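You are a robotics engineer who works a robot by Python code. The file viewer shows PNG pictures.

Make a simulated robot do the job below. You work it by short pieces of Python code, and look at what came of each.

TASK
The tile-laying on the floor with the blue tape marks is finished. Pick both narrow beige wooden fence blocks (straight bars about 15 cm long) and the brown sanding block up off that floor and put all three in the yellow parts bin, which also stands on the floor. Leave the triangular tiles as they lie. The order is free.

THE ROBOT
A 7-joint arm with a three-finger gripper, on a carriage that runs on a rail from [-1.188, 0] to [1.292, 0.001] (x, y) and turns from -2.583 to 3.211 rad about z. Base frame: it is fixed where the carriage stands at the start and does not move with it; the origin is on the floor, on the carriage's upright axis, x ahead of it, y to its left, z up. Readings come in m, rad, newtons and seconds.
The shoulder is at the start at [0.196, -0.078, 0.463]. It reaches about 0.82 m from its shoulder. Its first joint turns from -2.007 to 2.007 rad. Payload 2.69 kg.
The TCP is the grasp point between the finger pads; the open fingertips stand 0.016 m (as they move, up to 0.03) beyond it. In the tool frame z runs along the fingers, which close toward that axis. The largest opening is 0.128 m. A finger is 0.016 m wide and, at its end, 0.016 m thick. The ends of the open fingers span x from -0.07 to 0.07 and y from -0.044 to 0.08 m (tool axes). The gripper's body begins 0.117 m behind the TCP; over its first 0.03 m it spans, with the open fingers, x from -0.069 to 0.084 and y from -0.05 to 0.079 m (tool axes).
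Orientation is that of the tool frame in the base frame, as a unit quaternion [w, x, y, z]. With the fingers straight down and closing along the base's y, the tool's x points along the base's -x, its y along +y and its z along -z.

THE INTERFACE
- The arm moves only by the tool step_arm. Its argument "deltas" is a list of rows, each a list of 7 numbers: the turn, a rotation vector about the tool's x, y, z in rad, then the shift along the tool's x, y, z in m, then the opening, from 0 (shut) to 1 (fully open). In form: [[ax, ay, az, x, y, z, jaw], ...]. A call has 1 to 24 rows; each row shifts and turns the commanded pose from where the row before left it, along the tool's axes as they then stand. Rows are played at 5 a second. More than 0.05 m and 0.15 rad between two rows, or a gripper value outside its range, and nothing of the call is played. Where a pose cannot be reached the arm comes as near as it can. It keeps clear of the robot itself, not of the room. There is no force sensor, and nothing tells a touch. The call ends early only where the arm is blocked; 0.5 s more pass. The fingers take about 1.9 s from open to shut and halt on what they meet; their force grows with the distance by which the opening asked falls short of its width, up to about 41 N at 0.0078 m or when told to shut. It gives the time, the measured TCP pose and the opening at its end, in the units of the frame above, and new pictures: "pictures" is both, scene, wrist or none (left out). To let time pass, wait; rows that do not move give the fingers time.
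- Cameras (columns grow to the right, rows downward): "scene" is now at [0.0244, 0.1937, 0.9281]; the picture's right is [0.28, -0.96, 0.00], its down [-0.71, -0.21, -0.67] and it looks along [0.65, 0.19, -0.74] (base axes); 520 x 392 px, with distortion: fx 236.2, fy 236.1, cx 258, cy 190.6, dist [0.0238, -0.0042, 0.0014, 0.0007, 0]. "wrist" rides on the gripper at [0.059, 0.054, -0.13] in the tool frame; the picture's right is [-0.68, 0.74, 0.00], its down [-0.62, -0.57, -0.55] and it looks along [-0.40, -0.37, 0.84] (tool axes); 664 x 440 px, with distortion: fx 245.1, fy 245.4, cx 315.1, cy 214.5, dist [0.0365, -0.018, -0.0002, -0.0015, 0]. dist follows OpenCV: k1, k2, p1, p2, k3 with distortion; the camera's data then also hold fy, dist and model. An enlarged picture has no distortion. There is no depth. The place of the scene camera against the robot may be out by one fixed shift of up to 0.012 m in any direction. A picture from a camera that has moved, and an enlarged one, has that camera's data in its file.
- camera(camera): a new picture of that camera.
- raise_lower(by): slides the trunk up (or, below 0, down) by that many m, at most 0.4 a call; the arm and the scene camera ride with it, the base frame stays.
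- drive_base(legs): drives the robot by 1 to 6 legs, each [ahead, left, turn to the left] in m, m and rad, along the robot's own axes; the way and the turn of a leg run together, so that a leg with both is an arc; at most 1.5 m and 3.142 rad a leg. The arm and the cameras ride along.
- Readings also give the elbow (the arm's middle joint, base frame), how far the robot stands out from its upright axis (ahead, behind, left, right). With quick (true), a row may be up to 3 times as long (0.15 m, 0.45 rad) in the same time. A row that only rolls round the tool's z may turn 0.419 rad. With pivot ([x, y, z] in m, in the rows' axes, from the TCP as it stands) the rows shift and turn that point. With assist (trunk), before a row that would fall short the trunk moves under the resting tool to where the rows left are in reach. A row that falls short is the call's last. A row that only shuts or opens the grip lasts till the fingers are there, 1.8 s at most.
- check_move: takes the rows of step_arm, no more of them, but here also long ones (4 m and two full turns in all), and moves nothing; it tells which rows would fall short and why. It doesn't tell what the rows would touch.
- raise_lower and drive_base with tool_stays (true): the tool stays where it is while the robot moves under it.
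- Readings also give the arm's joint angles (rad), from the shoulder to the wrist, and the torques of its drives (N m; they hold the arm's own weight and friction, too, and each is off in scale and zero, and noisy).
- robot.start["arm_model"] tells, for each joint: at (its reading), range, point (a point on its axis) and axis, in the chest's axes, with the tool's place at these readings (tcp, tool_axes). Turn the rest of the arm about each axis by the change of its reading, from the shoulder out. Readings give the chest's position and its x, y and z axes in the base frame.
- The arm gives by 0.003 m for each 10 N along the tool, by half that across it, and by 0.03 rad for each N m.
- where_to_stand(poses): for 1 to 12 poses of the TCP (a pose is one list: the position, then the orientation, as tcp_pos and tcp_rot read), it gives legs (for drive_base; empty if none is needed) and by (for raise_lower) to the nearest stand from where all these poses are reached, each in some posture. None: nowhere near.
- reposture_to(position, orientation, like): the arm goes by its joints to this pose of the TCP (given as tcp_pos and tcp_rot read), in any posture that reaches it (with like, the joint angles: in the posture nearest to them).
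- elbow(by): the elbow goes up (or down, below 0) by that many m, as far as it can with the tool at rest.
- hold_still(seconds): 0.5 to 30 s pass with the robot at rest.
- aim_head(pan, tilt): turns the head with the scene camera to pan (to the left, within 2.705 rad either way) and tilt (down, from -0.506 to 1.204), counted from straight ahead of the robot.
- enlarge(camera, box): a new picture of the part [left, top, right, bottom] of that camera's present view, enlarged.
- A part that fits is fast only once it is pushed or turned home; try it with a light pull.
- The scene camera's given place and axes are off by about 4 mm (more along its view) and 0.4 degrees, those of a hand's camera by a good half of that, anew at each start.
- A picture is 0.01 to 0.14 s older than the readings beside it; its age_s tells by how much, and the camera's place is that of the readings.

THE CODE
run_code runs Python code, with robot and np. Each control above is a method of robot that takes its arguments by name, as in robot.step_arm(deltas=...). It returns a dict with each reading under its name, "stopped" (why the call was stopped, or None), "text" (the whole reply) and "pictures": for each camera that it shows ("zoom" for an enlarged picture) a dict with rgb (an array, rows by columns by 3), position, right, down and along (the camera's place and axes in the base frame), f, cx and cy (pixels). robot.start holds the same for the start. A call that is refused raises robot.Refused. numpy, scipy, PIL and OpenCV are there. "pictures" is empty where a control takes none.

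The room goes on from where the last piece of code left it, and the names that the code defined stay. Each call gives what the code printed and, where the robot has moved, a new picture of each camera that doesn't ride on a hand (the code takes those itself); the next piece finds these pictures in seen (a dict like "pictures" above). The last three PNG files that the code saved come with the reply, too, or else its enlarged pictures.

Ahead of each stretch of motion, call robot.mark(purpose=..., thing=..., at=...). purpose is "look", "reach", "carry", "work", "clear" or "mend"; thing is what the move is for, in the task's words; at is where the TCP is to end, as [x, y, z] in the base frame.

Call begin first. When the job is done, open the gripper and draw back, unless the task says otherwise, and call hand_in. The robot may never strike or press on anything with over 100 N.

Request:
begin()

```text
The code runs in /workdir/runs/start0.
clock: 0.0
tcp_pos: [0.4244, 0.0573, 0.2824]
tcp_rot: [0.0, 0.001, 1.0, 0.0]
gripper_width: 0.1281
joint angles: [0.522, -1.059, 0.3, 2.321, -0.154, 0.602, 0.384]
joint torques: [0.06, 0.52, -6.61, -5.25, 0.16, 0.11, -0.06]
elbow: [0.2979, -0.0165, 0.7467]
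trunk travel left (down, up): [-0.1, 0.89]
robot x, y, heading: [0.0019, -0.0019, -0.0]
stands out: [1.502, 1.398, 0.244, 0.219]
chest position: [0.0001, -0.0001, 0.4828]
chest axes: [[1.0, 0.0, 0.0], [0.0, 1.0, 0.0], [0.0, 0.0, 1.0]]
head pan, tilt: [0.288, 0.833]
at 0 s; pictures: scene
```

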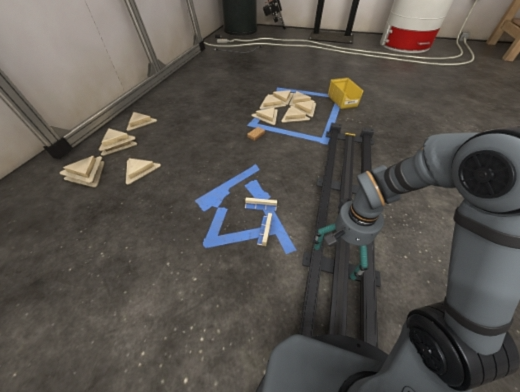

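```python
import json
from PIL import Image
s=robot.start
for k,v in s.items():
    if k!='pictures': print(k, v)
p=s['pictures']['scene']
print({k:v for k,v in p.items() if k!='rgb'})
z1=robot.enlarge(camera='scene', box=[220,180,310,260])
z2=robot.enlarge(camera='scene', box=[235,65,375,165])
for z in (z1,z2):
    print(z['text'])
    print({k:(v if k!='rgb' else v.shape) for k,v in z['pictures']['zoom'].items()})
```

```text
stopped None
text clock: 0.0
tcp_pos: [0.4244, 0.0573, 0.2824]
tcp_rot: [0.0, 0.001, 1.0, 0.0]
gripper_width: 0.1281
joint angles: [0.522, -1.059, 0.3, 2.321, -0.154, 0.602, 0.384]
joint torques: [0.06, 0.52, -6.61, -5.25, 0.16, 0.11, -0.06]
elbow: [0.2979, -0.0165, 0.7467]
trunk travel left (down, up): [-0.1, 0.89]
robot x, y, heading: [0.0019, -0.0019, -0.0]
stands out: [1.502, 1.398, 0.244, 0.219]
chest position: [0.0001, -0.0001, 0.4828]
chest axes: [[1.0, 0.0, 0.0], [0.0, 1.0, 0.0], [0.0, 0.0, 1.0]]
head pan, tilt: [0.288, 0.833]
clock 0.0
tcp_pos [0.4244, 0.0573, 0.2824]
tcp_rot [0.0, 0.001, 1.0, 0.0]
gripper_width 0.1281
joint angles [0.522, -1.059, 0.3, 2.321, -0.154, 0.602, 0.384]
joint torques [0.06, 0.52, -6.61, -5.25, 0.16, 0.11, -0.06]
elbow [0.2979, -0.0165, 0.7467]
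trunk travel left (down, up) [-0.1, 0.89]
robot x, y, heading [0.0019, -0.0019, -0.0]
stands out [1.502, 1.398, 0.244, 0.219]
chest position [0.0001, -0.0001, 0.4828]
chest axes [[1.0, 0.0, 0.0], [0.0, 1.0, 0.0], [0.0, 0.0, 1.0]]
head pan, tilt [0.288, 0.833]
arm_model {'at': [0.52116, -1.05959, 0.30072, 2.32164, -0.15411, 0.60214, 0.3845], 'range': [[-1.95477, 1.95477], [-2.35619, 2.35619], [-0.31416, 2.70526], [0.03491, 2.56563], [-2.86234, 2.86234], [-2.86234, 2.86234], [-3.00197, 3.00197]], 'point': [[0.06, 0.0, -0.1], [0.1962, -0.0782, -0.02], [0.1962, -0.0782, 0.0], [0.298, -0.0174, 0.2639], [0.3559, 0.0173, 0.2166], [0.4235, 0.0576, 0.079], [0.4235, 0.0576, 0.009]], 'axis': [[0.0, 0.0, -1.0], [0.0, 0.0, -1.0], [-0.5128, 0.8585, 0.0], [-0.5128, 0.8585, 0.0], [0.4261, 0.2545, -0.8681], [-0.3248, 0.8027, -0.5002], [0.0, -0.0001, -1.0]], 'slides': [False, False, False, False, False, False, False], 'tcp': [0.4235, 0.0576, -0.201], 'tool_axes': [[-1.0, 0.0, 0.0], [0.0, 1.0, -0.0001], [0.0, -0.0001, -1.0]]}
{'position': array([0.0244, 0.1937, 0.9281]), 'right': array([ 0.2833, -0.959 ,  0.    ]), 'down': array([-0.7088, -0.2094, -0.6736]), 'along': array([ 0.646 ,  0.1908, -0.7391]), 'f': 236.2, 'cx': 258.0, 'cy': 190.6, 'fy': 236.1, 'dist': array([ 0.0238, -0.0042,  0.0014,  0.0007,  0.    ]), 'model': 'radial', 'age_s': 0.024}
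4.91 times; it has an f, cx and cy of its own
{'position': array([0.0244, 0.1937, 0.9281]), 'right': array([ 0.2833, -0.959 ,  0.    ]), 'down': array([-0.7088, -0.2094, -0.6736]), 'along': array([ 0.646 ,  0.1908, -0.7391]), 'f': 1159.6, 'cx': 225.7, 'cy': 51.8, 'age_s': 0.024, 'rgb': (392, 520, 3)}
3.73 times; it has an f, cx and cy of its own
{'position': array([0.0244, 0.1937, 0.9281]), 'right': array([ 0.2833, -0.959 ,  0.    ]), 'down': array([-0.7088, -0.2094, -0.6736]), 'along': array([ 0.646 ,  0.1908, -0.7391]), 'f': 881.8, 'cx': 85.9, 'cy': 476.8, 'age_s': 0.024, 'rgb': (392, 520, 3)}
at 0 s; pictures: 002_zoom.png, 003_zoom.png
```

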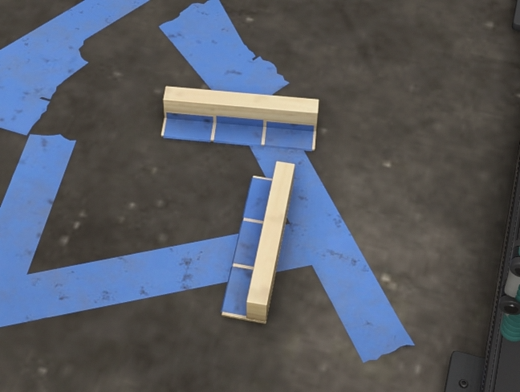

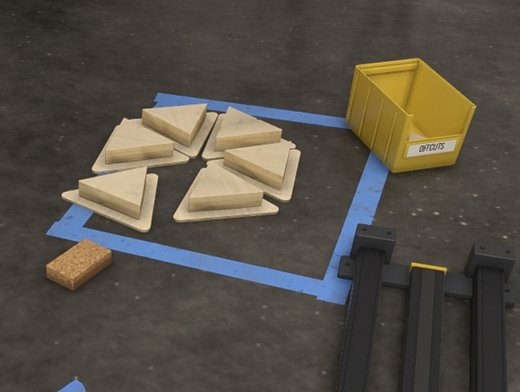

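```python
import cv2
def sv(p,name,scale=2):
    im=Image.fromarray(p['rgb']); im=im.resize((im.width*scale,im.height*scale),Image.BICUBIC); im.save(name)
Z={}
Z['f']=robot.enlarge(camera='scene', box=[225,190,305,250])['pictures']['zoom']
Z['s']=robot.enlarge(camera='scene', box=[225,105,305,165])['pictures']['zoom']
Z['b']=robot.enlarge(camera='scene', box=[305,65,385,125])['pictures']['zoom']
for k,v in Z.items():
    sv(v,f'z_{k}.png'); print(k,v['f'],v['cx'],v['cy'])
```

```text
f 1536.6 214.3 4.8
s 1538.2 214.5 557.4
b 1547.6 -305.5 819.1
at 0 s; pictures: z_f.png, z_s.png, z_b.png
```

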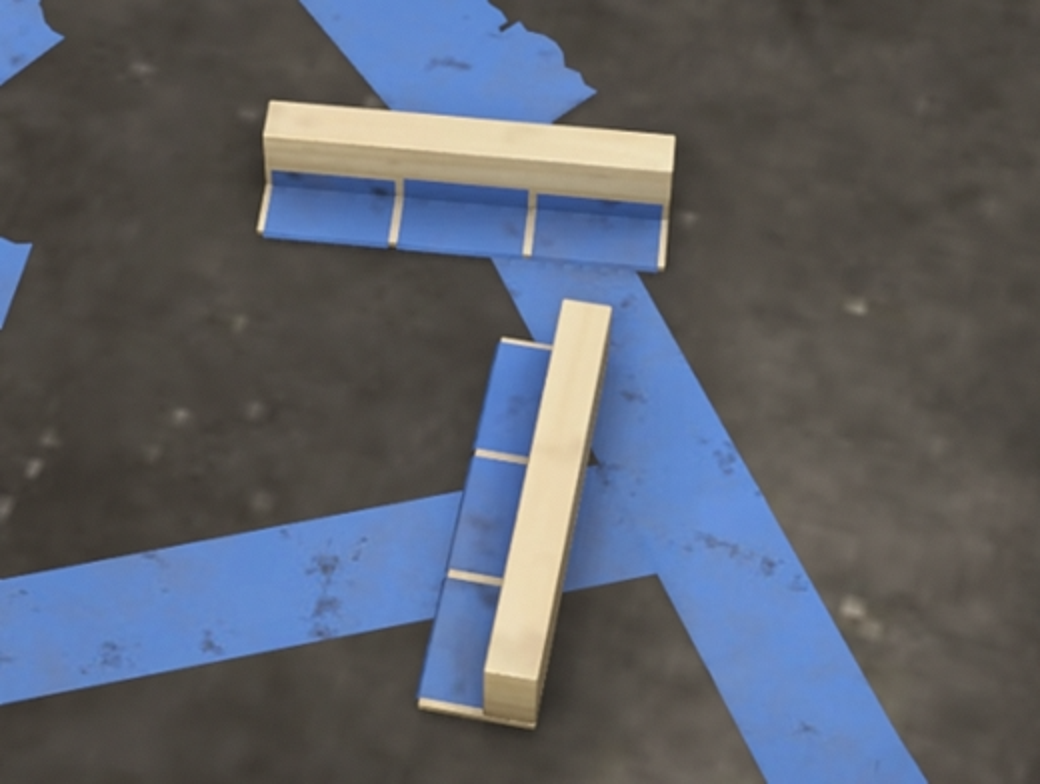

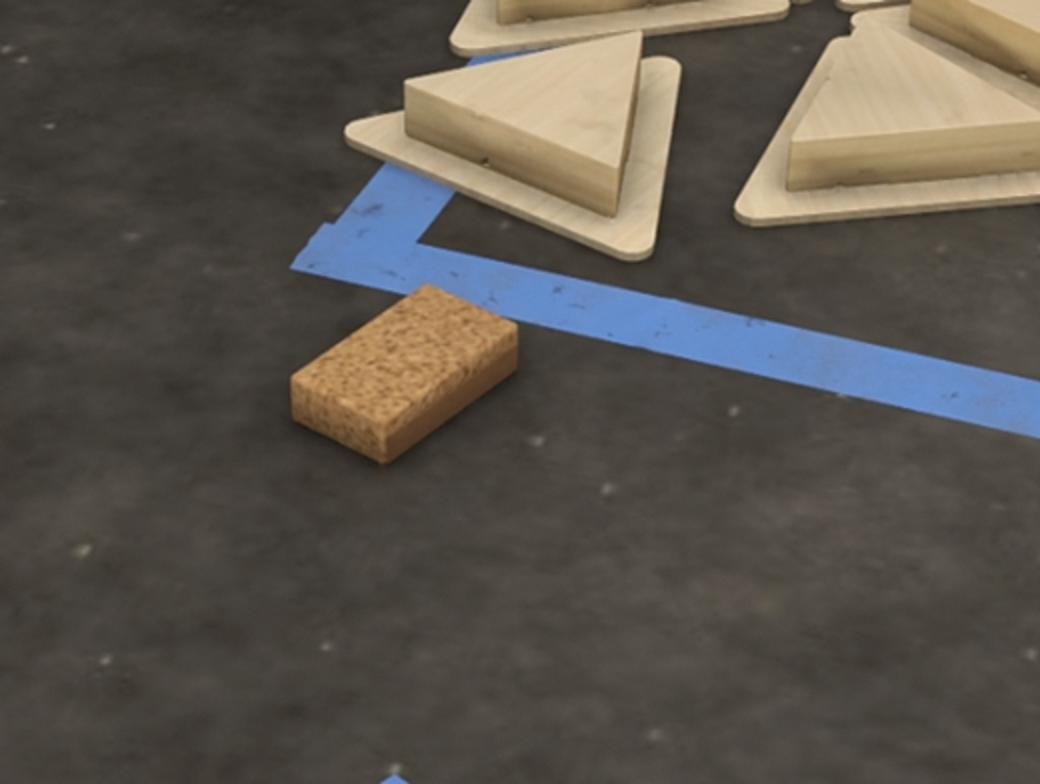

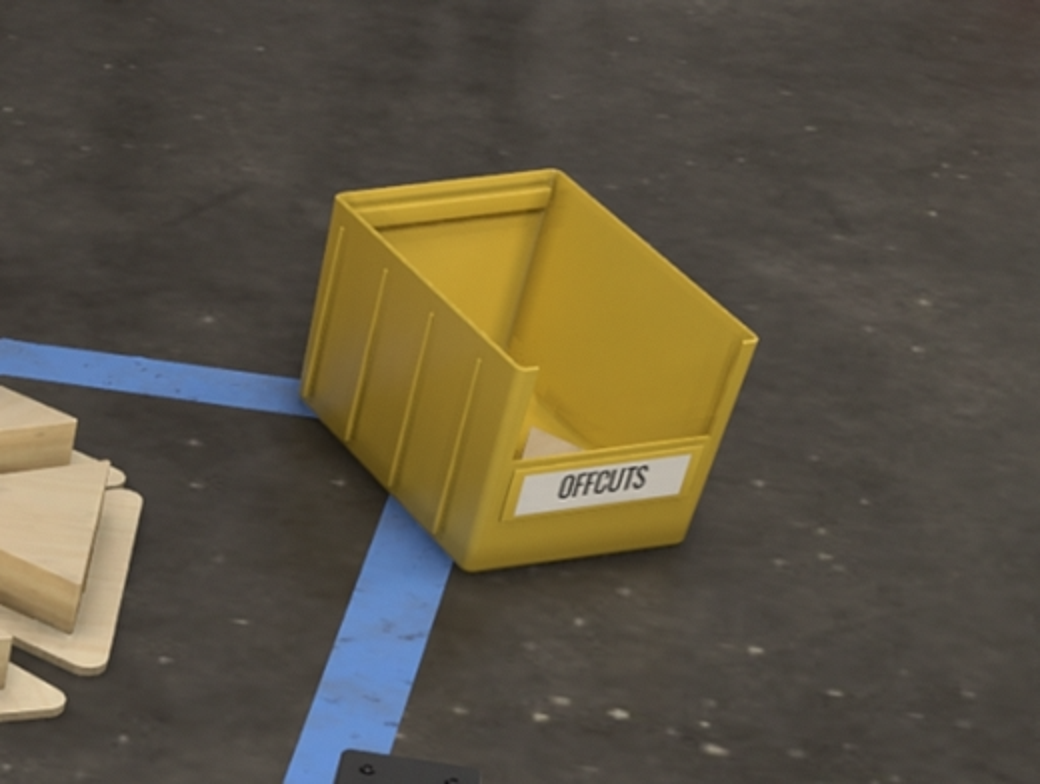

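```python
def ray(p,u,v,scale=1):
    u=(u+0.5)/scale-0.5; v=(v+0.5)/scale-0.5
    if 'dist' in p and p['dist'] is not None:
        K=np.array([[p['f'],0,p['cx']],[0,p.get('fy',p['f']),p['cy']],[0,0,1]])
        x,y=cv2.undistortPoints(np.array([[[u,v]]],float),K,np.array(p['dist']))[0,0]
    else:
        x=(u-p['cx'])/p['f']; y=(v-p['cy'])/p['f']
    d=np.array(p['along'])+x*np.array(p['right'])+y*np.array(p['down'])
    return np.array(p['position']),d/np.linalg.norm(d)
def onz(p,u,v,z=0,scale=1):
    o,d=ray(p,u,v,scale); return o+d*(z-o[2])/d[2]
def proj(p,X,scale=1):
    X=np.atleast_2d(X)-p['position']
    c=np.stack([X@p['right'],X@p['down'],X@p['along']],1)
    K=np.array([[p['f'],0,p['cx']],[0,p.get('fy',p['f']),p['cy']],[0,0,1]])
    d=np.array(p['dist']) if 'dist' in p else np.zeros(5)
    uv=cv2.projectPoints(c,np.zeros(3),np.zeros(3),K,d)[0][:,0]
    return (uv+0.5)*scale-0.5
def height(p,bot,top,scale=1,z0=0):
    B=onz(p,*bot,z0,scale); o,d=ray(p,*top,scale)
    t=((B-o)[:2]@d[:2])/(d[:2]@d[:2]); T=o+t*d
    return B,T
np.set_printoptions(precision=4,suppress=True)
f=Z['f']
print('fence A (far)')
print(height(f,(667,220),(674,171),2,0.003))
print(height(f,(269,186),(264,135),2,0.003))
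for uv in [(259,236),(664,270)]: print(onz(f,*uv,0,2))
print('fence B')
print(height(f,(535,728),(538,680),2))
for uv in [(419,710),(535,728),(502,342)]: print(onz(f,*uv,0,2))
for h in (0.03,0.035,0.04):
    print(h)
    print(np.array([onz(f,*uv,h,2) for uv in [(270,101),(675,135),(674,171),(264,135)]]))
    print(np.array([onz(f,*uv,h,2) for uv in [(564,299),(611,306),(538,680),(485,672)]]))
print('sand')
sd=Z['s']
for b,t in [((384,464),(384,424)),((292,419),(291,378)),((517,367),(518,324))]: print(height(sd,b,t,2))
print('bin')
b=Z['b']
for bb,t in [((466,572),(521,370)),((685,542),(759,338)),((301,398),(336,194))]: print(height(b,bb,t,2))
w=robot.camera(camera='wrist')['pictures']['wrist']; sv(w,'w0.png',2)
print({k:v for k,v in w.items() if k!='rgb'})
```

```text
fence A (far)
(array([0.7544, 0.3142, 0.003 ]), array([0.7545, 0.3133, 0.0327]))
(array([0.7271, 0.4659, 0.003 ]), array([0.7268, 0.4665, 0.0337]))
[0.7049 0.4626 0.    ]
[ 0.7329  0.31   -0.    ]
fence B
(array([0.5319, 0.3064, 0.    ]), array([0.5319, 0.3062, 0.0316]))
[0.5273 0.3458 0.    ]
[0.5319 0.3064 0.    ]
[0.6831 0.36   0.    ]
0.03
[[0.7466 0.4709 0.03  ]
 [0.7741 0.3174 0.03  ]
 [0.7568 0.3136 0.03  ]
 [0.7297 0.4677 0.03  ]]
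[[0.6868 0.3381 0.03  ]
 [0.6885 0.3209 0.03  ]
 [0.5328 0.3064 0.03  ]
 [0.5307 0.324  0.03  ]]
0.035
[[0.7426 0.4693 0.035 ]
 [0.77   0.3167 0.035 ]
 [0.7527 0.313  0.035 ]
 [0.7258 0.4661 0.035 ]]
[[0.6831 0.3373 0.035 ]
 [0.6848 0.3202 0.035 ]
 [0.53   0.3058 0.035 ]
 [0.5279 0.3233 0.035 ]]
0.04
[[0.7386 0.4678 0.04  ]
 [0.7658 0.316  0.04  ]
 [0.7486 0.3123 0.04  ]
 [0.7219 0.4646 0.04  ]]
[[0.6794 0.3365 0.04  ]
 [0.6811 0.3195 0.04  ]
 [0.5272 0.3051 0.04  ]
 [0.5251 0.3225 0.04  ]]
sand
(array([ 1.2565,  0.5816, -0.    ]), array([1.2566, 0.5814, 0.0241]))
(array([1.2802, 0.6383, 0.    ]), array([1.2803, 0.6381, 0.0248]))
(array([1.3578, 0.5397, 0.    ]), array([1.3578, 0.5397, 0.0261]))
bin
(array([1.8346, 0.0645, 0.    ]), array([1.8347, 0.065 , 0.1223]))
(array([ 1.9082, -0.0593,  0.    ]), array([ 1.9077, -0.0626,  0.1248]))
(array([2.0297, 0.1785, 0.    ]), array([2.0297, 0.1848, 0.1273]))
{'position': array([0.3655, 0.1102, 0.4136]), 'right': array([ 0.6781,  0.7351, -0.0005]), 'down': array([ 0.6143, -0.5663,  0.5496]), 'along': array([ 0.4037, -0.373 , -0.8355]), 'f': 245.1, 'cx': 315.1, 'cy': 214.5, 'fy': 245.4, 'dist': array([ 0.0365, -0.018 , -0.0002, -0.0015,  0.    ]), 'model': 'radial', 'age_s': 0.035}
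at 0 s; pictures: w0.png
```

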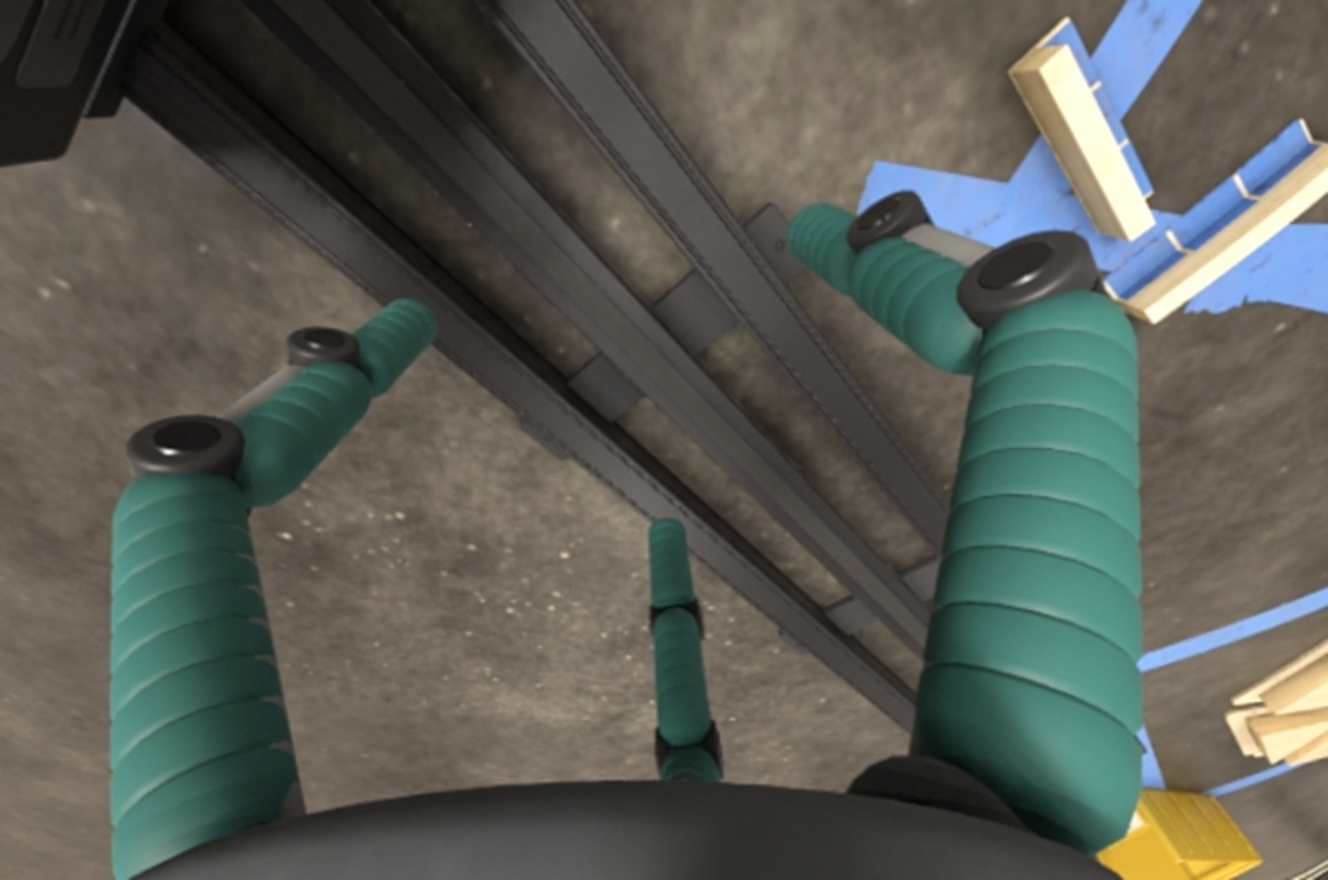

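```python
from scipy.spatial.transform import Rotation as Rot
def Rq(q): return Rot.from_quat([q[1],q[2],q[3],q[0]])
def qR(R):
    x,y,z,w=R.as_quat(); return [float(w),float(x),float(y),float(z)]
g=robot.enlarge(camera='scene', box=[295,190,405,290])['pictures']['zoom']; sv(g,'g.png',2)
R0=Rq(s['tcp_rot']); P0=np.array(s['tcp_pos'])
def totool(p,R,P):
    q=dict(p); q['position']=R.inv().apply(p['position']-P)
    for k in ('right','down','along'): q[k]=R.inv().apply(p[k])
    return q
wt=totool(w,R0,P0)
print({k:wt[k] for k in ('position','right','down','along')})
def onplane(p,u,v,n,c,scale=1):
    o,d=ray(p,u,v,scale); n=np.array(n,float); return o+d*(c-n@o)/(n@d)
for nm,uv,c in [('tip',(815,232),0),('j1',(887,218),0.009),('j2',(1027,272),0.011),('base',(1020,800),0.0),('mid',(1035,560),0)]:
    print(nm,onplane(wt,*uv,[1,0,0],c,2))
a=np.radians(-30); er=np.array([np.cos(a),np.sin(a),0]); n=np.array([-np.sin(a),np.cos(a),0])
for nm,uv,c in [('tip',(413,320),0),('j1',(322,343),0.009),('j2',(186,440),0.011),('base',(210,850),0.0)]:
    X=onplane(wt,*uv,n,c,2); print(nm,X@er,X[2])
# two-view check of the fences
print('fence B top corners from wrist')
for h in (0.032,):
    print(np.array([onz(w,*uv,h,2) for uv in [(1029,75),(1066,45),(1155,222),(1130,241),(1152,323),(1128,303)]]))
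# other things around
o=robot.enlarge(camera='scene', box=[40,95,180,200])['pictures']['zoom']; sv(o,'o.png',2)
```

```text
{'position': array([ 0.059 ,  0.0528, -0.1312]), 'right': array([-0.6766,  0.7365,  0.0005]), 'down': array([-0.6154, -0.5651, -0.5496]), 'along': array([-0.4044, -0.3722,  0.8355])}
tip [0.     0.0712 0.0201]
j1 [ 0.009   0.0781 -0.0226]
j2 [ 0.011   0.078  -0.0665]
base [ 0.      0.0437 -0.1131]
mid [ 0.      0.057  -0.0946]
tip 0.07339741694595367 0.01870169352870804
j1 0.07928652506929998 -0.0234448274800189
j2 0.07862812862049964 -0.06570428629658577
base 0.04692380460736125 -0.11185863966542986
fence B top corners from wrist
[[0.5244 0.3026 0.032 ]
 [0.5243 0.3251 0.032 ]
 [0.6752 0.3394 0.032 ]
 [0.6773 0.3222 0.032 ]
 [0.7594 0.318  0.032 ]
 [0.7279 0.3082 0.032 ]]
at 0 s; pictures: g.png, o.png
```

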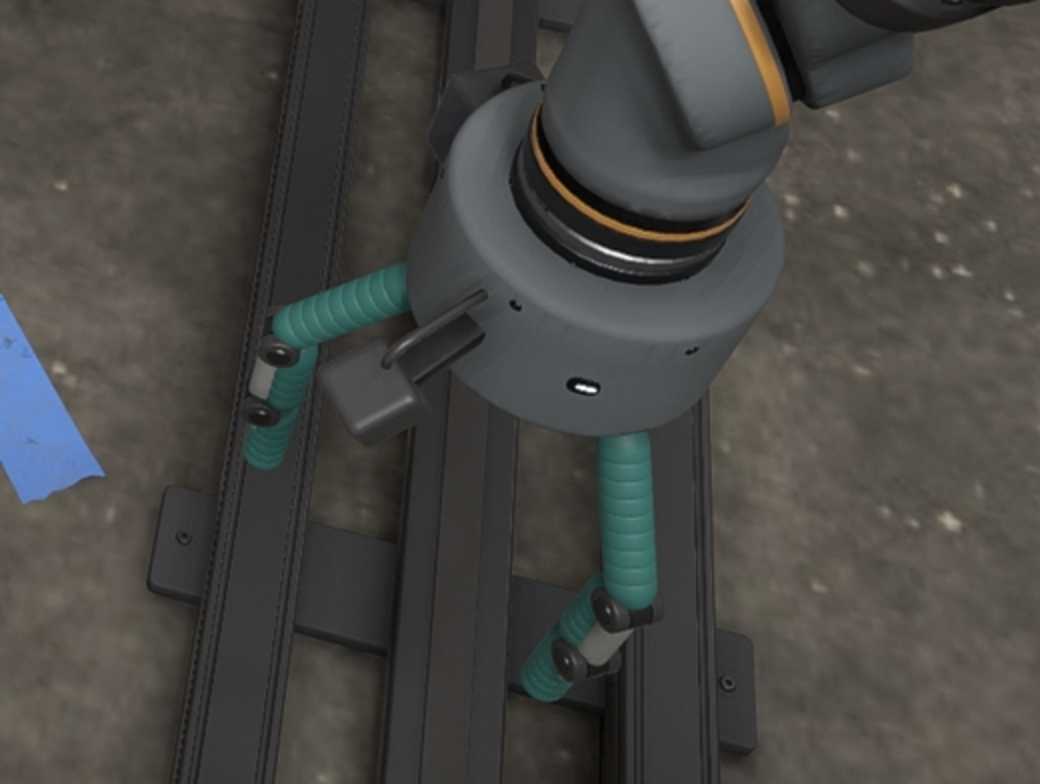

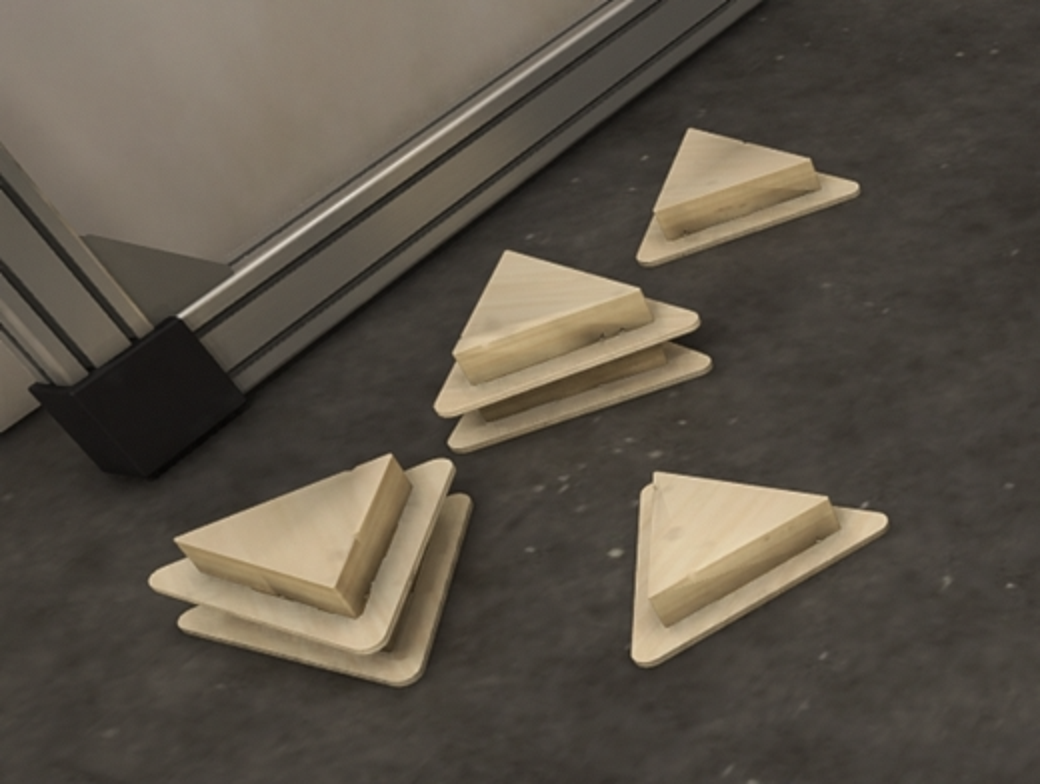

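```python
from scipy.interpolate import PchipInterpolator, CubicSpline
def Rdown(psi):  # psi: heading (deg) of the tool's +y (single finger)
    a=np.radians(psi); y=np.array([np.cos(a),np.sin(a),0]); z=np.array([0,0,-1.]); x=np.cross(y,z)
    return Rot.from_matrix(np.stack([x,y,z],1))
def psi_of(R):
    y=R.apply([0,1,0]); return np.degrees(np.arctan2(y[1],y[0]))
def pose(P,psi): return [float(v) for v in P]+qR(Rdown(psi))
ST={'r':s,'jaw':1.0}
def upd(r):
    ST['r']=r
    print('stopped:',r['stopped'],'| t',r['clock'],'tcp',r['tcp_pos'],'psi %.1f'%psi_of(Rq(r['tcp_rot'])),'z-axis',Rq(r['tcp_rot']).apply([0,0,1]),'w',r['gripper_width'])
    print(' q',r['joint angles'],'tau',r['joint torques'],'base',r['robot x, y, heading'],'chest',r['chest position'],'elbow',r['elbow'])
    return r
def cur(): return np.array(ST['r']['tcp_pos']),Rq(ST['r']['tcp_rot'])
def bez(C,t):
    C=[np.array(c,float) for c in C]
    while len(C)>1: C=[(1-t)*a+t*b for a,b in zip(C[:-1],C[1:])]
    return C[0]
def sstep(x): x=np.clip(x,0,1); return x*x*(3-2*x)
def plan(ctrl,R1,jaw1=None,rot=(0,1),jw=(0,1),vmax=0.042,wmax=0.13,nmin=3,start=None):
    """Bezier path from the present pose through control points, eased; returns rows and poses"""
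    P0,Ra=cur() if start is None else start[:2]
    j0=ST['jaw'] if start is None else start[2]
    jaw1=j0 if jaw1 is None else jaw1
    C=[P0]+[np.array(c,float) for c in ctrl]
    ts=np.linspace(0,1,400); pts=np.array([bez(C,t) for t in ts])
    L=np.r_[0,np.cumsum(np.linalg.norm(np.diff(pts,axis=0),axis=1))]
    rv=(Ra.inv()*R1).as_rotvec()
    def prof(x,a=0.25):
        v=1/(1-a)
        return np.where(x<a,v*x*x/(2*a),np.where(x>1-a,1-v*(1-x)**2/(2*a),v*(x-a/2)))
    for n in range(nmin,80):
        x=np.arange(n+1)/n; u=prof(x)
        Ps=np.stack([np.interp(u*L[-1],L,pts[:,i]) for i in range(3)],1)
        fr=prof(np.clip((x-rot[0])/(rot[1]-rot[0]),0,1),0.2)
        Rs=[Ra*Rot.from_rotvec(rv*k) for k in fr]
        if np.linalg.norm(np.diff(Ps,axis=0),axis=1).max()<=vmax and (np.diff(fr)*np.linalg.norm(rv)).max()<=wmax: break
    js=j0+(jaw1-j0)*np.clip((x-jw[0])/(jw[1]-jw[0]),0,1)
    rows=[]
    for i in range(n):
        rows.append([float(v) for v in np.r_[(Rs[i].inv()*Rs[i+1]).as_rotvec(),Rs[i].inv().apply(Ps[i+1]-Ps[i]),js[i+1]]])
    return rows,Ps,Rs
def play(rows,pictures=None,**kw):
    assert len(rows)<=24,len(rows)
    if pictures: kw['pictures']=pictures
    r=robot.step_arm(deltas=rows,**kw); ST['jaw']=rows[-1][6]
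    return upd(r)
for nm,ps in [('B',[pose([0.605,0.317,0.038],95.3),pose([0.605,0.317,0.2],95.3)]),
              ('A',[pose([0.745,0.39,0.038],190.2)]),('A2',[pose([0.745,0.39,0.038],10.2)]),
              ('bin',[pose([1.97,0.06,0.04],120.3),pose([1.97,0.06,0.22],120.3)]),
              ('sand',[pose([1.32,0.59,0.035],67.5)])]:
    print(nm,robot.where_to_stand(poses=ps)['text'])
for h in (0.005,0.015,0.03):
    print(h,np.array([onz(b,*uv,h,2) for uv in [(531,427),(584,449),(524,457)]]))
print(np.array([onz(b,*uv,0.125,2) for uv in [(521,370),(759,338),(557,169),(336,194)]]))
```

```text
B legs: [[0.2996, 0.0001, 0.0]]
by: 0.0
A legs: [[0.2996, 0.0001, 0.0], [0.0, 0.0, 0.524]]
by: -0.1
A2 legs: [[0.2996, 0.0001, 0.0], [0.0, 0.0, 0.524]]
by: -0.1
bin legs: None
by: None
sand legs: [[1.1246, 0.0004, 0.0], [0.0, 0.0, 1.571]]
by: 0.0
0.005 [[2.0204 0.0366 0.005 ]
 [2.0002 0.0037 0.005 ]
 [1.979  0.039  0.005 ]]
0.015 [[1.9988 0.0383 0.015 ]
 [1.9788 0.0058 0.015 ]
 [1.9578 0.0407 0.015 ]]
0.03 [[1.9664 0.0409 0.03  ]
 [1.9466 0.0089 0.03  ]
 [1.9261 0.0432 0.03  ]]
[[ 1.8285  0.0654  0.125 ]
 [ 1.9073 -0.0626  0.125 ]
 [ 2.1112  0.0567  0.125 ]
 [ 2.0354  0.1848  0.125 ]]
at 0 s; pictures: scene
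```

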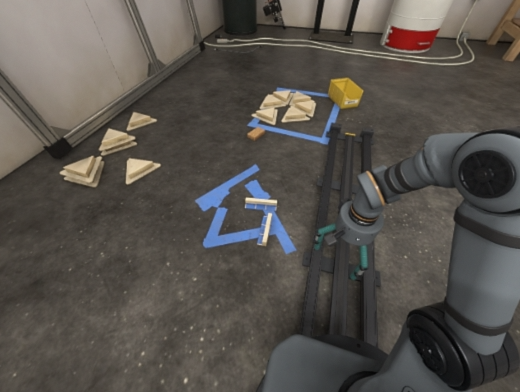

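```python
from scipy.optimize import least_squares
AM=s['arm_model']; q_at=np.array(AM['at']); PT=np.array(AM['point']); AX=np.array(AM['axis']); AX/=np.linalg.norm(AX,axis=1)[:,None]; RG=np.array(AM['range'])
def fk(q):
    R=Rot.identity(); t=np.zeros(3); pts=[]
    for i in range(7):
        pts.append(R.apply(PT[i])+t)
        Ri=Rot.from_rotvec(AX[i]*(q[i]-q_at[i])); ti=PT[i]-Ri.apply(PT[i])
        t=R.apply(ti)+t; R=R*Ri
    return R.apply(AM['tcp'])+t, R*Rot.from_matrix(np.array(AM['tool_axes']).T), np.array(pts)
def ik(P,R,base=(0,0,0.4828),q0=None):
    q0=q_at if q0 is None else np.array(q0)
    Rb=Rot.from_euler('z',base[1]); Pc=Rb.inv().apply(np.array(P)-[base[0],0,base[2]]); Rc=Rb.inv()*R
    def res(q):
        p,r,_=fk(q); return np.r_[(p-Pc)*10,(r.inv()*Rc).as_rotvec()*2,(q-q0)*0.005]
    o=least_squares(res,np.clip(q0,RG[:,0]+1e-3,RG[:,1]-1e-3),bounds=(RG[:,0],RG[:,1]))
    return o.x,np.linalg.norm(o.fun[:3])/10
for zc in (0.4828,0.43,0.3828):
    for P in ([1.97,0.06,0.04],[1.97,0.06,0.2],[2.0,0.08,0.04],[2.0,0.08,0.2]):
        print(zc,P,*ik(P,Rdown(120.3),(1.29,0,zc)))
def chk(P,R):
    P0,Ra=cur(); row=list(map(float,np.r_[(Ra.inv()*R).as_rotvec(),Ra.inv().apply(np.array(P)-P0),ST['jaw']]))
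    return robot.check_move(deltas=[row])['text']
print(chk([0.68,0.06,0.2],Rdown(120.3)))
print(chk([0.71,0.08,0.2],Rdown(120.3)))
print(chk([0.655,0.2,0.04],Rdown(130.3)))
print(chk([0.605,0.317,0.038],Rdown(95.3)))
print(chk([0.305,0.317,0.038],Rdown(95.3)))
print(chk([0.38,0.317,0.038],Rdown(95.3)))
for P in ([1.97,0.06,0.2],[1.93,0.04,0.04],[1.9,0.04,0.2]):
    print(P,robot.where_to_stand(poses=[pose(P,120.3)])['text'])
```

```text
0.4828 [1.97, 0.06, 0.04] [ 0.1764 -0.3623  1.5056  0.8856 -0.2294  0.874  -0.5724] 7.530318050575096e-06
0.4828 [1.97, 0.06, 0.2] [ 0.2477 -0.4552  1.0728  1.1292 -0.2975  1.1002 -0.619 ] 4.969130261152667e-06
0.4828 [2.0, 0.08, 0.04] [-0.0648 -0.0757  1.708   0.3986 -0.3348  1.2158 -0.7232] 4.9296469368945725e-05
0.4828 [2.0, 0.08, 0.2] [ 0.113  -0.3081  1.1962  0.8493 -0.3602  1.2912 -0.6939] 8.985624106771867e-06
0.43 [1.97, 0.06, 0.04] [ 0.2223 -0.4222  1.3408  1.0226 -0.239   0.907  -0.568 ] 5.738612245241633e-06
0.43 [1.97, 0.06, 0.2] [ 0.2371 -0.4414  0.9703  1.1117 -0.345   1.2464 -0.6696] 5.361285987865169e-06
0.43 [2.0, 0.08, 0.04] [ 0.0619 -0.2418  1.4738  0.6985 -0.3089  1.1361 -0.658 ] 1.2577998821175013e-05
0.43 [2.0, 0.08, 0.2] [ 0.0992 -0.2902  1.1027  0.8241 -0.413   1.4392 -0.7508] 9.942417828832321e-06
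0.3828 [1.97, 0.06, 0.04] [ 0.2421 -0.4479  1.2131  1.0941 -0.2588  0.9739 -0.5819] 5.107692315436217e-06
0.3828 [1.97, 0.06, 0.2] [ 0.2142 -0.4116  0.8977  1.0559 -0.4007  1.4056 -0.7321] 6.2433522618396965e-06
0.3828 [2.0, 0.08, 0.04] [ 0.1001 -0.2914  1.3355  0.8029 -0.3222  1.1774 -0.6598] 9.697409147293654e-06
0.3828 [2.0, 0.08, 0.2] [ 0.0638 -0.2442  1.0468  0.7423 -0.4818  1.6156 -0.8303] 1.2858064964969715e-05
every row is in reach
every row is in reach
every row is in reach
every row is in reach
every row is in reach
every row is in reach
[1.97, 0.06, 0.2] legs: None
by: None
[1.93, 0.04, 0.04] legs: None
by: None
[1.9, 0.04, 0.2] legs: [[1.1996, 0.0005, 0.0], [0.0, 0.0, 0.262]]
by: 0.0
at 0 s; pictures: scene
```

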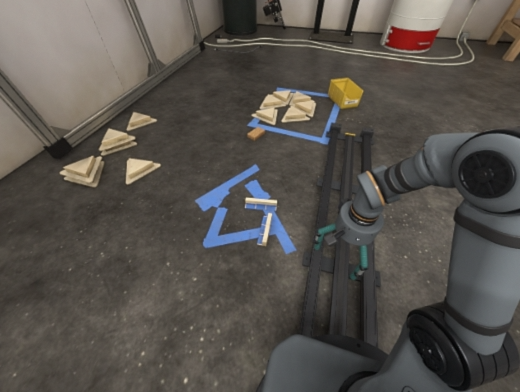

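```python
robot.mark(purpose='reach',thing='near fence block',at=[0.605,0.317,0.038])
r=upd(robot.drive_base(legs=[[0.25,0,0]]))
sc1=r['pictures']['scene']
rows,Ps,Rs=plan([[0.63,0.30,0.26],[0.605,0.317,0.12]],Rdown(95.3),0.6)
print(len(rows),robot.check_move(deltas=rows)['text'])
r=play(rows,pictures='wrist')
w1=r['pictures']['wrist']; sv(w1,'w1.png',2)
```

```text
stopped: None | t 1.9 tcp [0.6758, 0.0606, 0.2811] psi 90.3 z-axis [ 0.  0. -1.] w 0.1281
 q [0.522, -1.059, 0.302, 2.321, -0.154, 0.602, 0.384] tau [0.0, 0.12, -6.52, -5.27, 0.03, 0.0, -0.01] base [0.2526, 0.0058, 0.004] chest [0.2517, 0.0001, 0.4829] elbow [0.5488, -0.0147, 0.747]
11 every row is in reach
stopped: None | t 4.5 tcp [0.6042, 0.3173, 0.1192] psi 94.9 z-axis [-0.0021  0.0019 -1.    ] w 0.0772
 q [0.0, -1.159, 0.962, 1.953, -0.065, 0.26, 1.011] tau [0.2, 0.27, -10.03, -3.02, 0.24, -0.01, -0.1] base [0.2522, 0.0048, 0.005] chest [0.2527, 0.0014, 0.4834] elbow [0.574, 0.2382, 0.6201]
at 5 s; pictures: scene, w1.png
```

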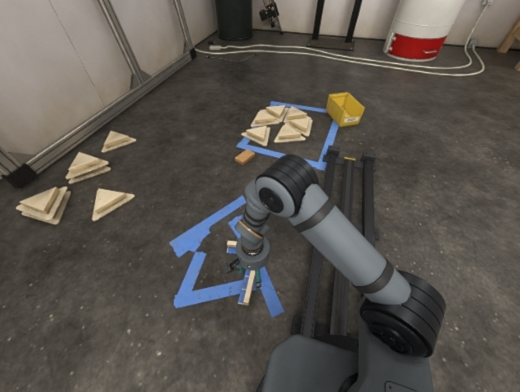

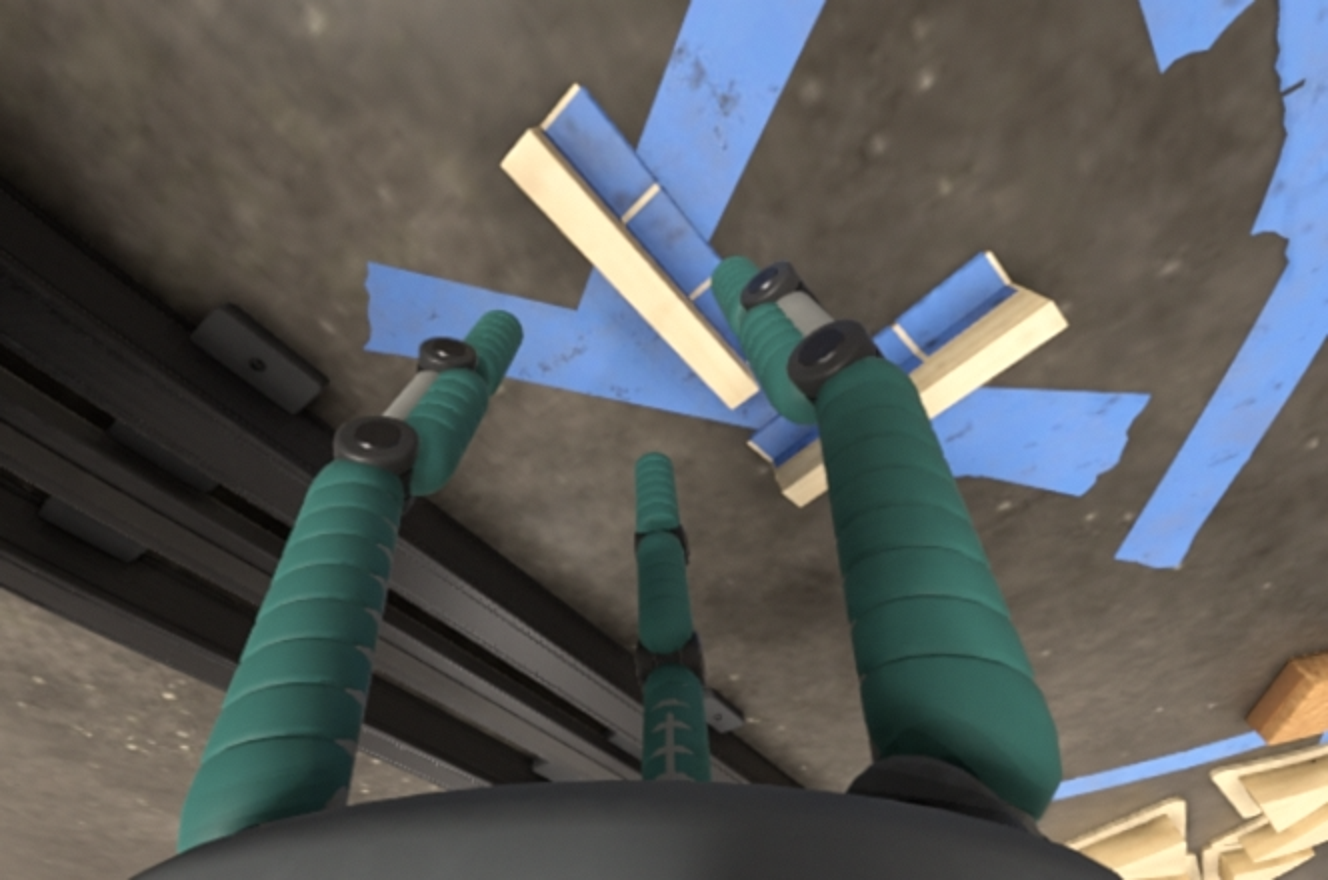

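```python
def tri(obs):
    A=np.zeros((3,3)); bb=np.zeros(3); rs=[]
    for p,uv,sc in obs:
        o,d=ray(p,*uv,sc); M=np.eye(3)-np.outer(d,d); A+=M; bb+=M@o; rs.append((M,o))
    X=np.linalg.solve(A,bb); return X,[round(float(np.linalg.norm(M@(X-o))),4) for M,o in rs]
cB=[(501,164),(531,128),(759,389),(732,409)]
for h in (0.028,0.032):
    c=np.array([onz(w1,*uv,h,2) for uv in cB]); print(h,c,c.mean(0),np.linalg.norm(c[3]-c[0]),np.linalg.norm(c[1]-c[0]))
    d=(c[2]+c[3]-c[0]-c[1]); print(np.degrees(np.arctan2(d[1],d[0])))
for a,bb in zip(cB,[(485+53,680),(485,672),(564,299),(611,306)]):
    print(tri([(w1,a,2),(f,bb,2)]))
for a,bb in zip(cB[1:],[(1066,45),(1155,222),(1130,241)]):
    print(tri([(w1,a,2),(w,bb,2)]))
print('flange',onz(w1,576,84,0.004,2),onz(w1,989,251,0.004,2),onz(w1,747,444,0.004,2))
print('A',np.array([onz(w1,*uv,0.031,2) for uv in [(1052,301),(1068,324),(801,506),(783,491)]]))
zz=robot.enlarge(camera='wrist',box=[230,25,400,215])['pictures']['zoom']; sv(zz,'wz.png',2)
```

```text
0.028 [[0.5271 0.3125 0.028 ]
 [0.5256 0.3304 0.028 ]
 [0.6788 0.3441 0.028 ]
 [0.6806 0.3269 0.028 ]] [0.603  0.3285 0.028 ] 0.1541644072896923 0.017975557502740717
5.232598587322279
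0.032 [[0.5274 0.3134 0.032 ]
 [0.5259 0.331  0.032 ]
 [0.6763 0.3445 0.032 ]
 [0.6781 0.3276 0.032 ]] [0.6019 0.3291 0.032 ] 0.15139415738331863 0.017652546586249433
5.232598587322291
(array([0.5293, 0.3097, 0.0319]), [0.0042, 0.0042])
(array([0.5276, 0.3273, 0.0321]), [0.0041, 0.0041])
(array([0.6892, 0.3412, 0.0194]), [0.0047, 0.0047])
(array([0.6915, 0.3235, 0.0187]), [0.0046, 0.0046])
(array([0.5262, 0.3294, 0.0253]), [0.001, 0.001])
(array([0.6809, 0.3437, 0.0247]), [0.0001, 0.0001])
(array([0.683 , 0.3263, 0.0246]), [0.0003, 0.0003])
flange [0.5239 0.3519 0.004 ] [0.6948 0.4663 0.004 ] [0.7225 0.3172 0.004 ]
A [[0.7181 0.4712 0.031 ]
 [0.7344 0.4745 0.031 ]
 [0.7613 0.3251 0.031 ]
 [0.7445 0.3221 0.031 ]]
at 5 s; pictures: wz.png
```

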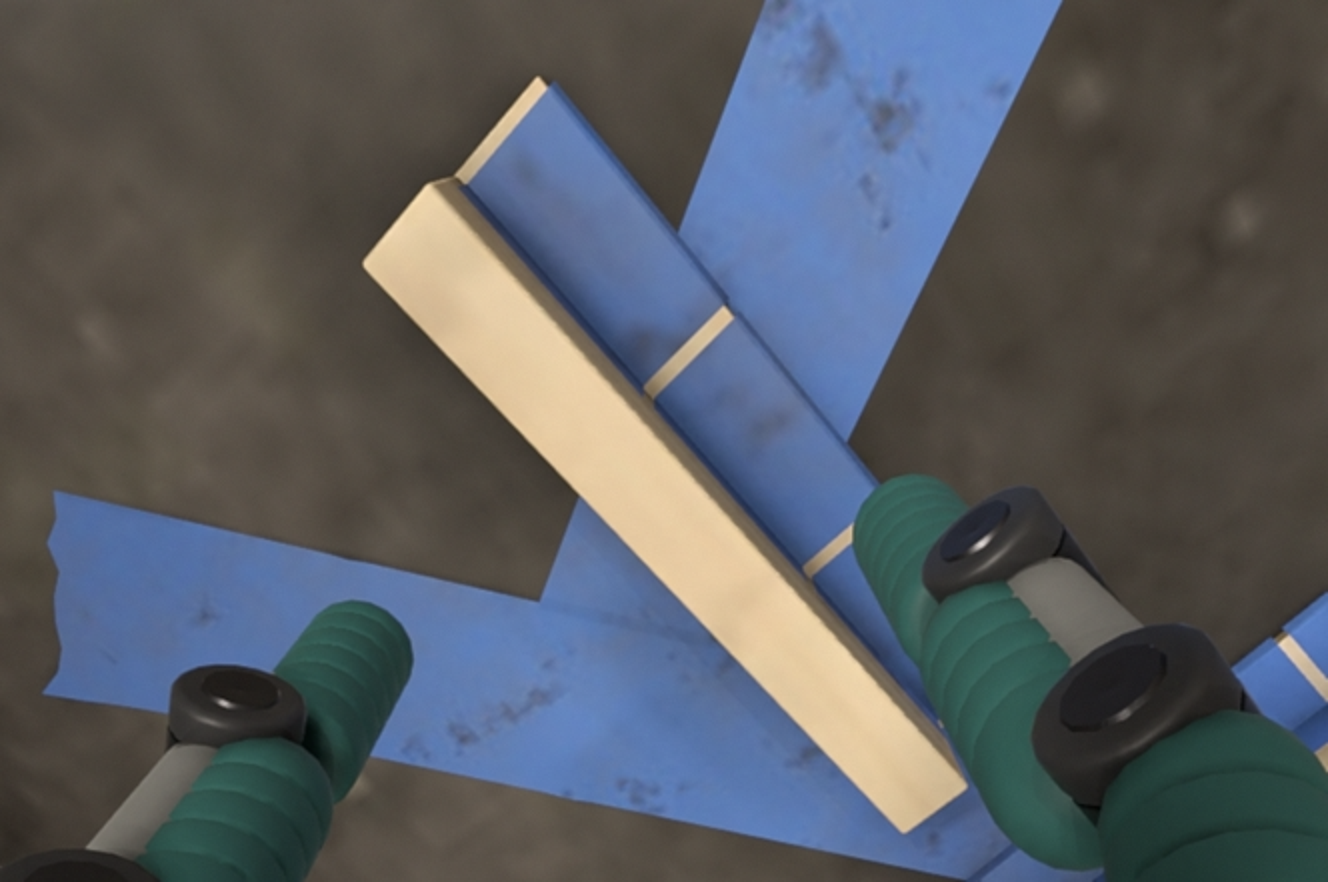

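```python
robot.mark(purpose='reach',thing='near fence block',at=[0.6035,0.3228,0.037])
rows,Ps,Rs=plan([[0.6035,0.3228,0.09],[0.6035,0.3228,0.037]],Rdown(95.2),0.55,vmax=0.025)
rows.append([0,0,0,0,0,0,0.0])
r=play(rows,pictures='wrist')
w2=r['pictures']['wrist']; sv(w2,'w2.png',2)
```

```text
stopped: None | t 7.2 tcp [0.6046, 0.3228, 0.0394] psi 95.5 z-axis [ 0.  0. -1.] w 0.0289
 q [-0.035, -1.126, 1.229, 1.798, -0.019, 0.134, 1.021] tau [0.08, 0.41, -10.44, -2.0, 0.09, 0.12, -0.07] base [0.2522, 0.0047, 0.005] chest [0.2527, 0.0013, 0.4834] elbow [0.5783, 0.2658, 0.5466]
at 7 s; pictures: scene, w2.png
```

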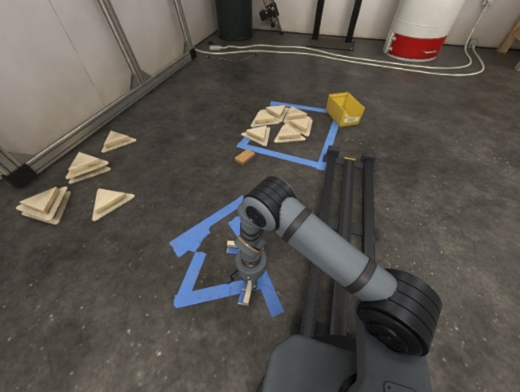

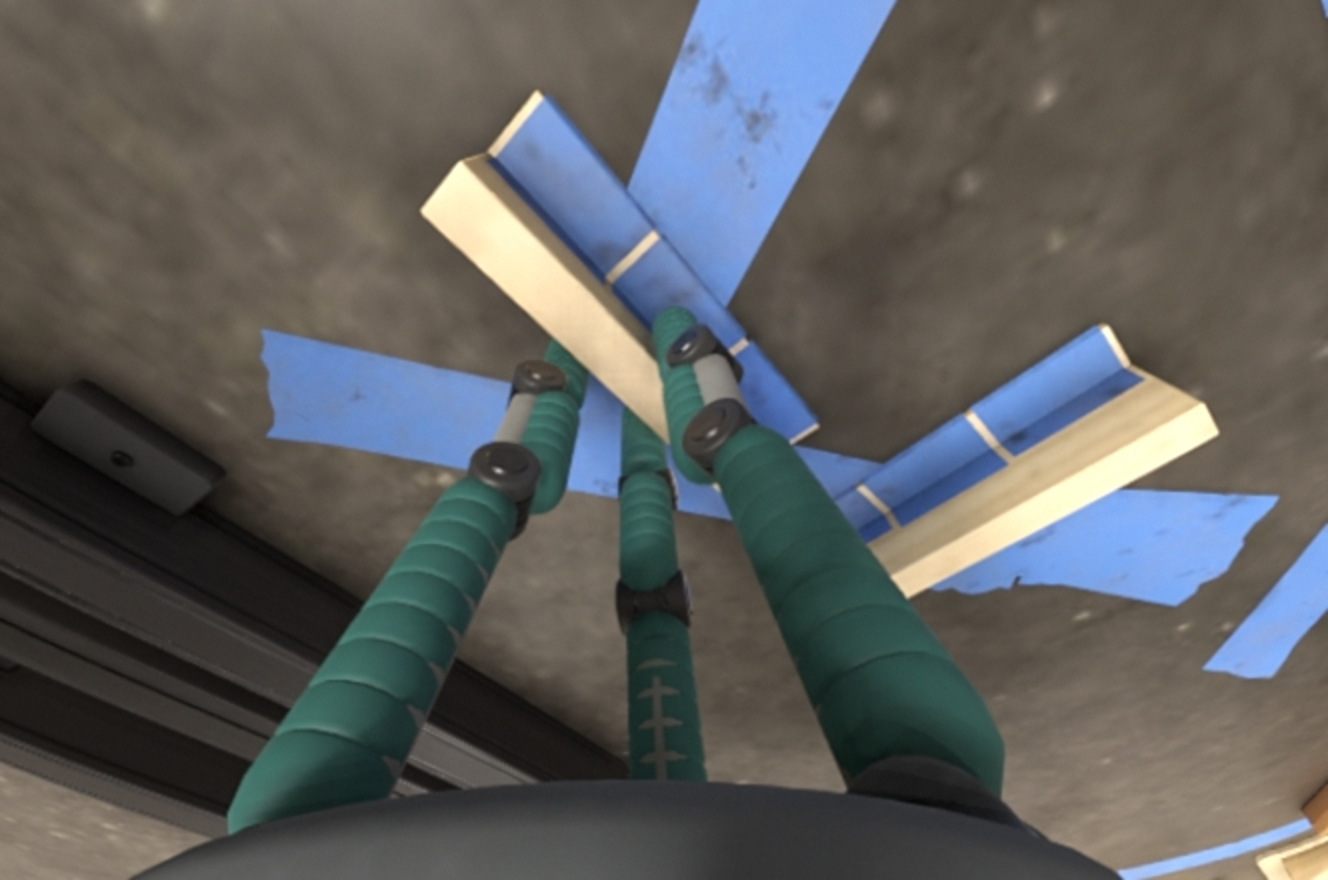

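```python
robot.mark(purpose='carry',thing='near fence block to the yellow parts bin',at=[1.97,0.07,0.045])
rows,Ps,Rs=plan([[0.6046,0.3228,0.22],[0.66,0.24,0.26],[0.81,-0.04,0.25]],Rdown(120.3),rot=(0.2,1))
print(len(rows),robot.check_move(deltas=rows)['text'])
r=play(rows,pictures='wrist')
w3=r['pictures']['wrist']; sv(w3,'w3.png',1)
if abs(r['gripper_width']-0.0289)<0.003 and not r['stopped']:
    r=upd(robot.drive_base(legs=[[1.033,0,0]]))
    sc2=r['pictures']['scene']
    w4=robot.camera(camera='wrist')['pictures']['wrist']; sv(w4,'w4.png',2)
    c=proj(sc2,[1.97,0.06,0.06])[0]; print(c)
    zb=robot.enlarge(camera='scene',box=[int(c[0]-55),int(c[1]-42),int(c[0]+55),int(c[1]+42)])['pictures']['zoom']; sv(zb,'zb.png',2)
```

```text
18 every row is in reach
stopped: None | t 11.7 tcp [0.8102, -0.0404, 0.2506] psi 120.2 z-axis [ 0.003  -0.0033 -1.    ] w 0.0027
 q [0.564, -0.675, 0.628, 1.864, -0.199, 0.754, -0.602] tau [-0.2, 0.31, -9.84, -5.81, 0.01, 0.08, 0.02] base [0.2522, 0.0047, 0.005] chest [0.2527, 0.0013, 0.4834] elbow [0.6419, -0.0629, 0.6946]
at 12 s; pictures: scene, w3.png
```

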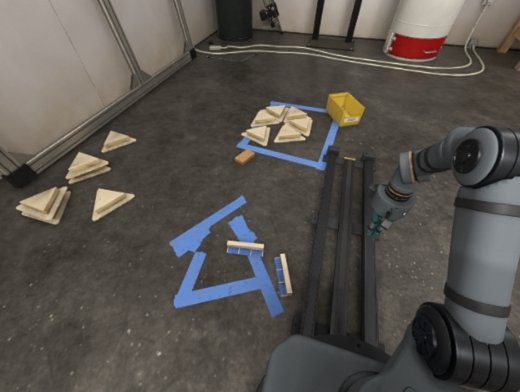

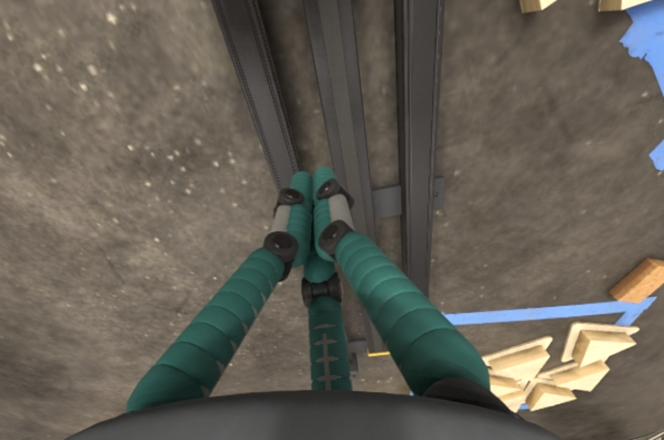

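```python
sc=robot.camera(camera='scene')['pictures']['scene']
zf=robot.enlarge(camera='scene',box=[220,230,310,305])['pictures']['zoom']; sv(zf,'zf.png',2)
im=Image.fromarray(w2['rgb']).crop((230,130,400,260)).resize((1360,1040),Image.BICUBIC); im.save('w2c.png')
zc=robot.enlarge(camera='scene',box=[345,175,435,250])['pictures']['zoom']; sv(zc,'zc.png',2)
for nm,(a,bb,cc) in {'w1':((735,275),(768,286),(826,352)),'w2':((673,322),(688,346),(712,429)),'w3':((647,350),(657,378),(663,472))}.items():
    print(nm,onplane(wt,*a,[1,0,0],0,2),onplane(wt,*bb,[1,0,0],0.009,2),onplane(wt,*cc,[1,0,0],0.011,2))
```

```text
w1 [0.     0.0463 0.0363] [ 0.009   0.0525 -0.011 ] [ 0.011   0.0535 -0.0544]
w2 [0.     0.0195 0.0406] [ 0.009   0.0277 -0.0086] [ 0.011   0.0296 -0.0534]
w3 [0.     0.0066 0.0354] [ 0.009   0.0164 -0.0125] [ 0.011   0.0172 -0.0559]
at 12 s; pictures: zf.png, w2c.png, zc.png
```

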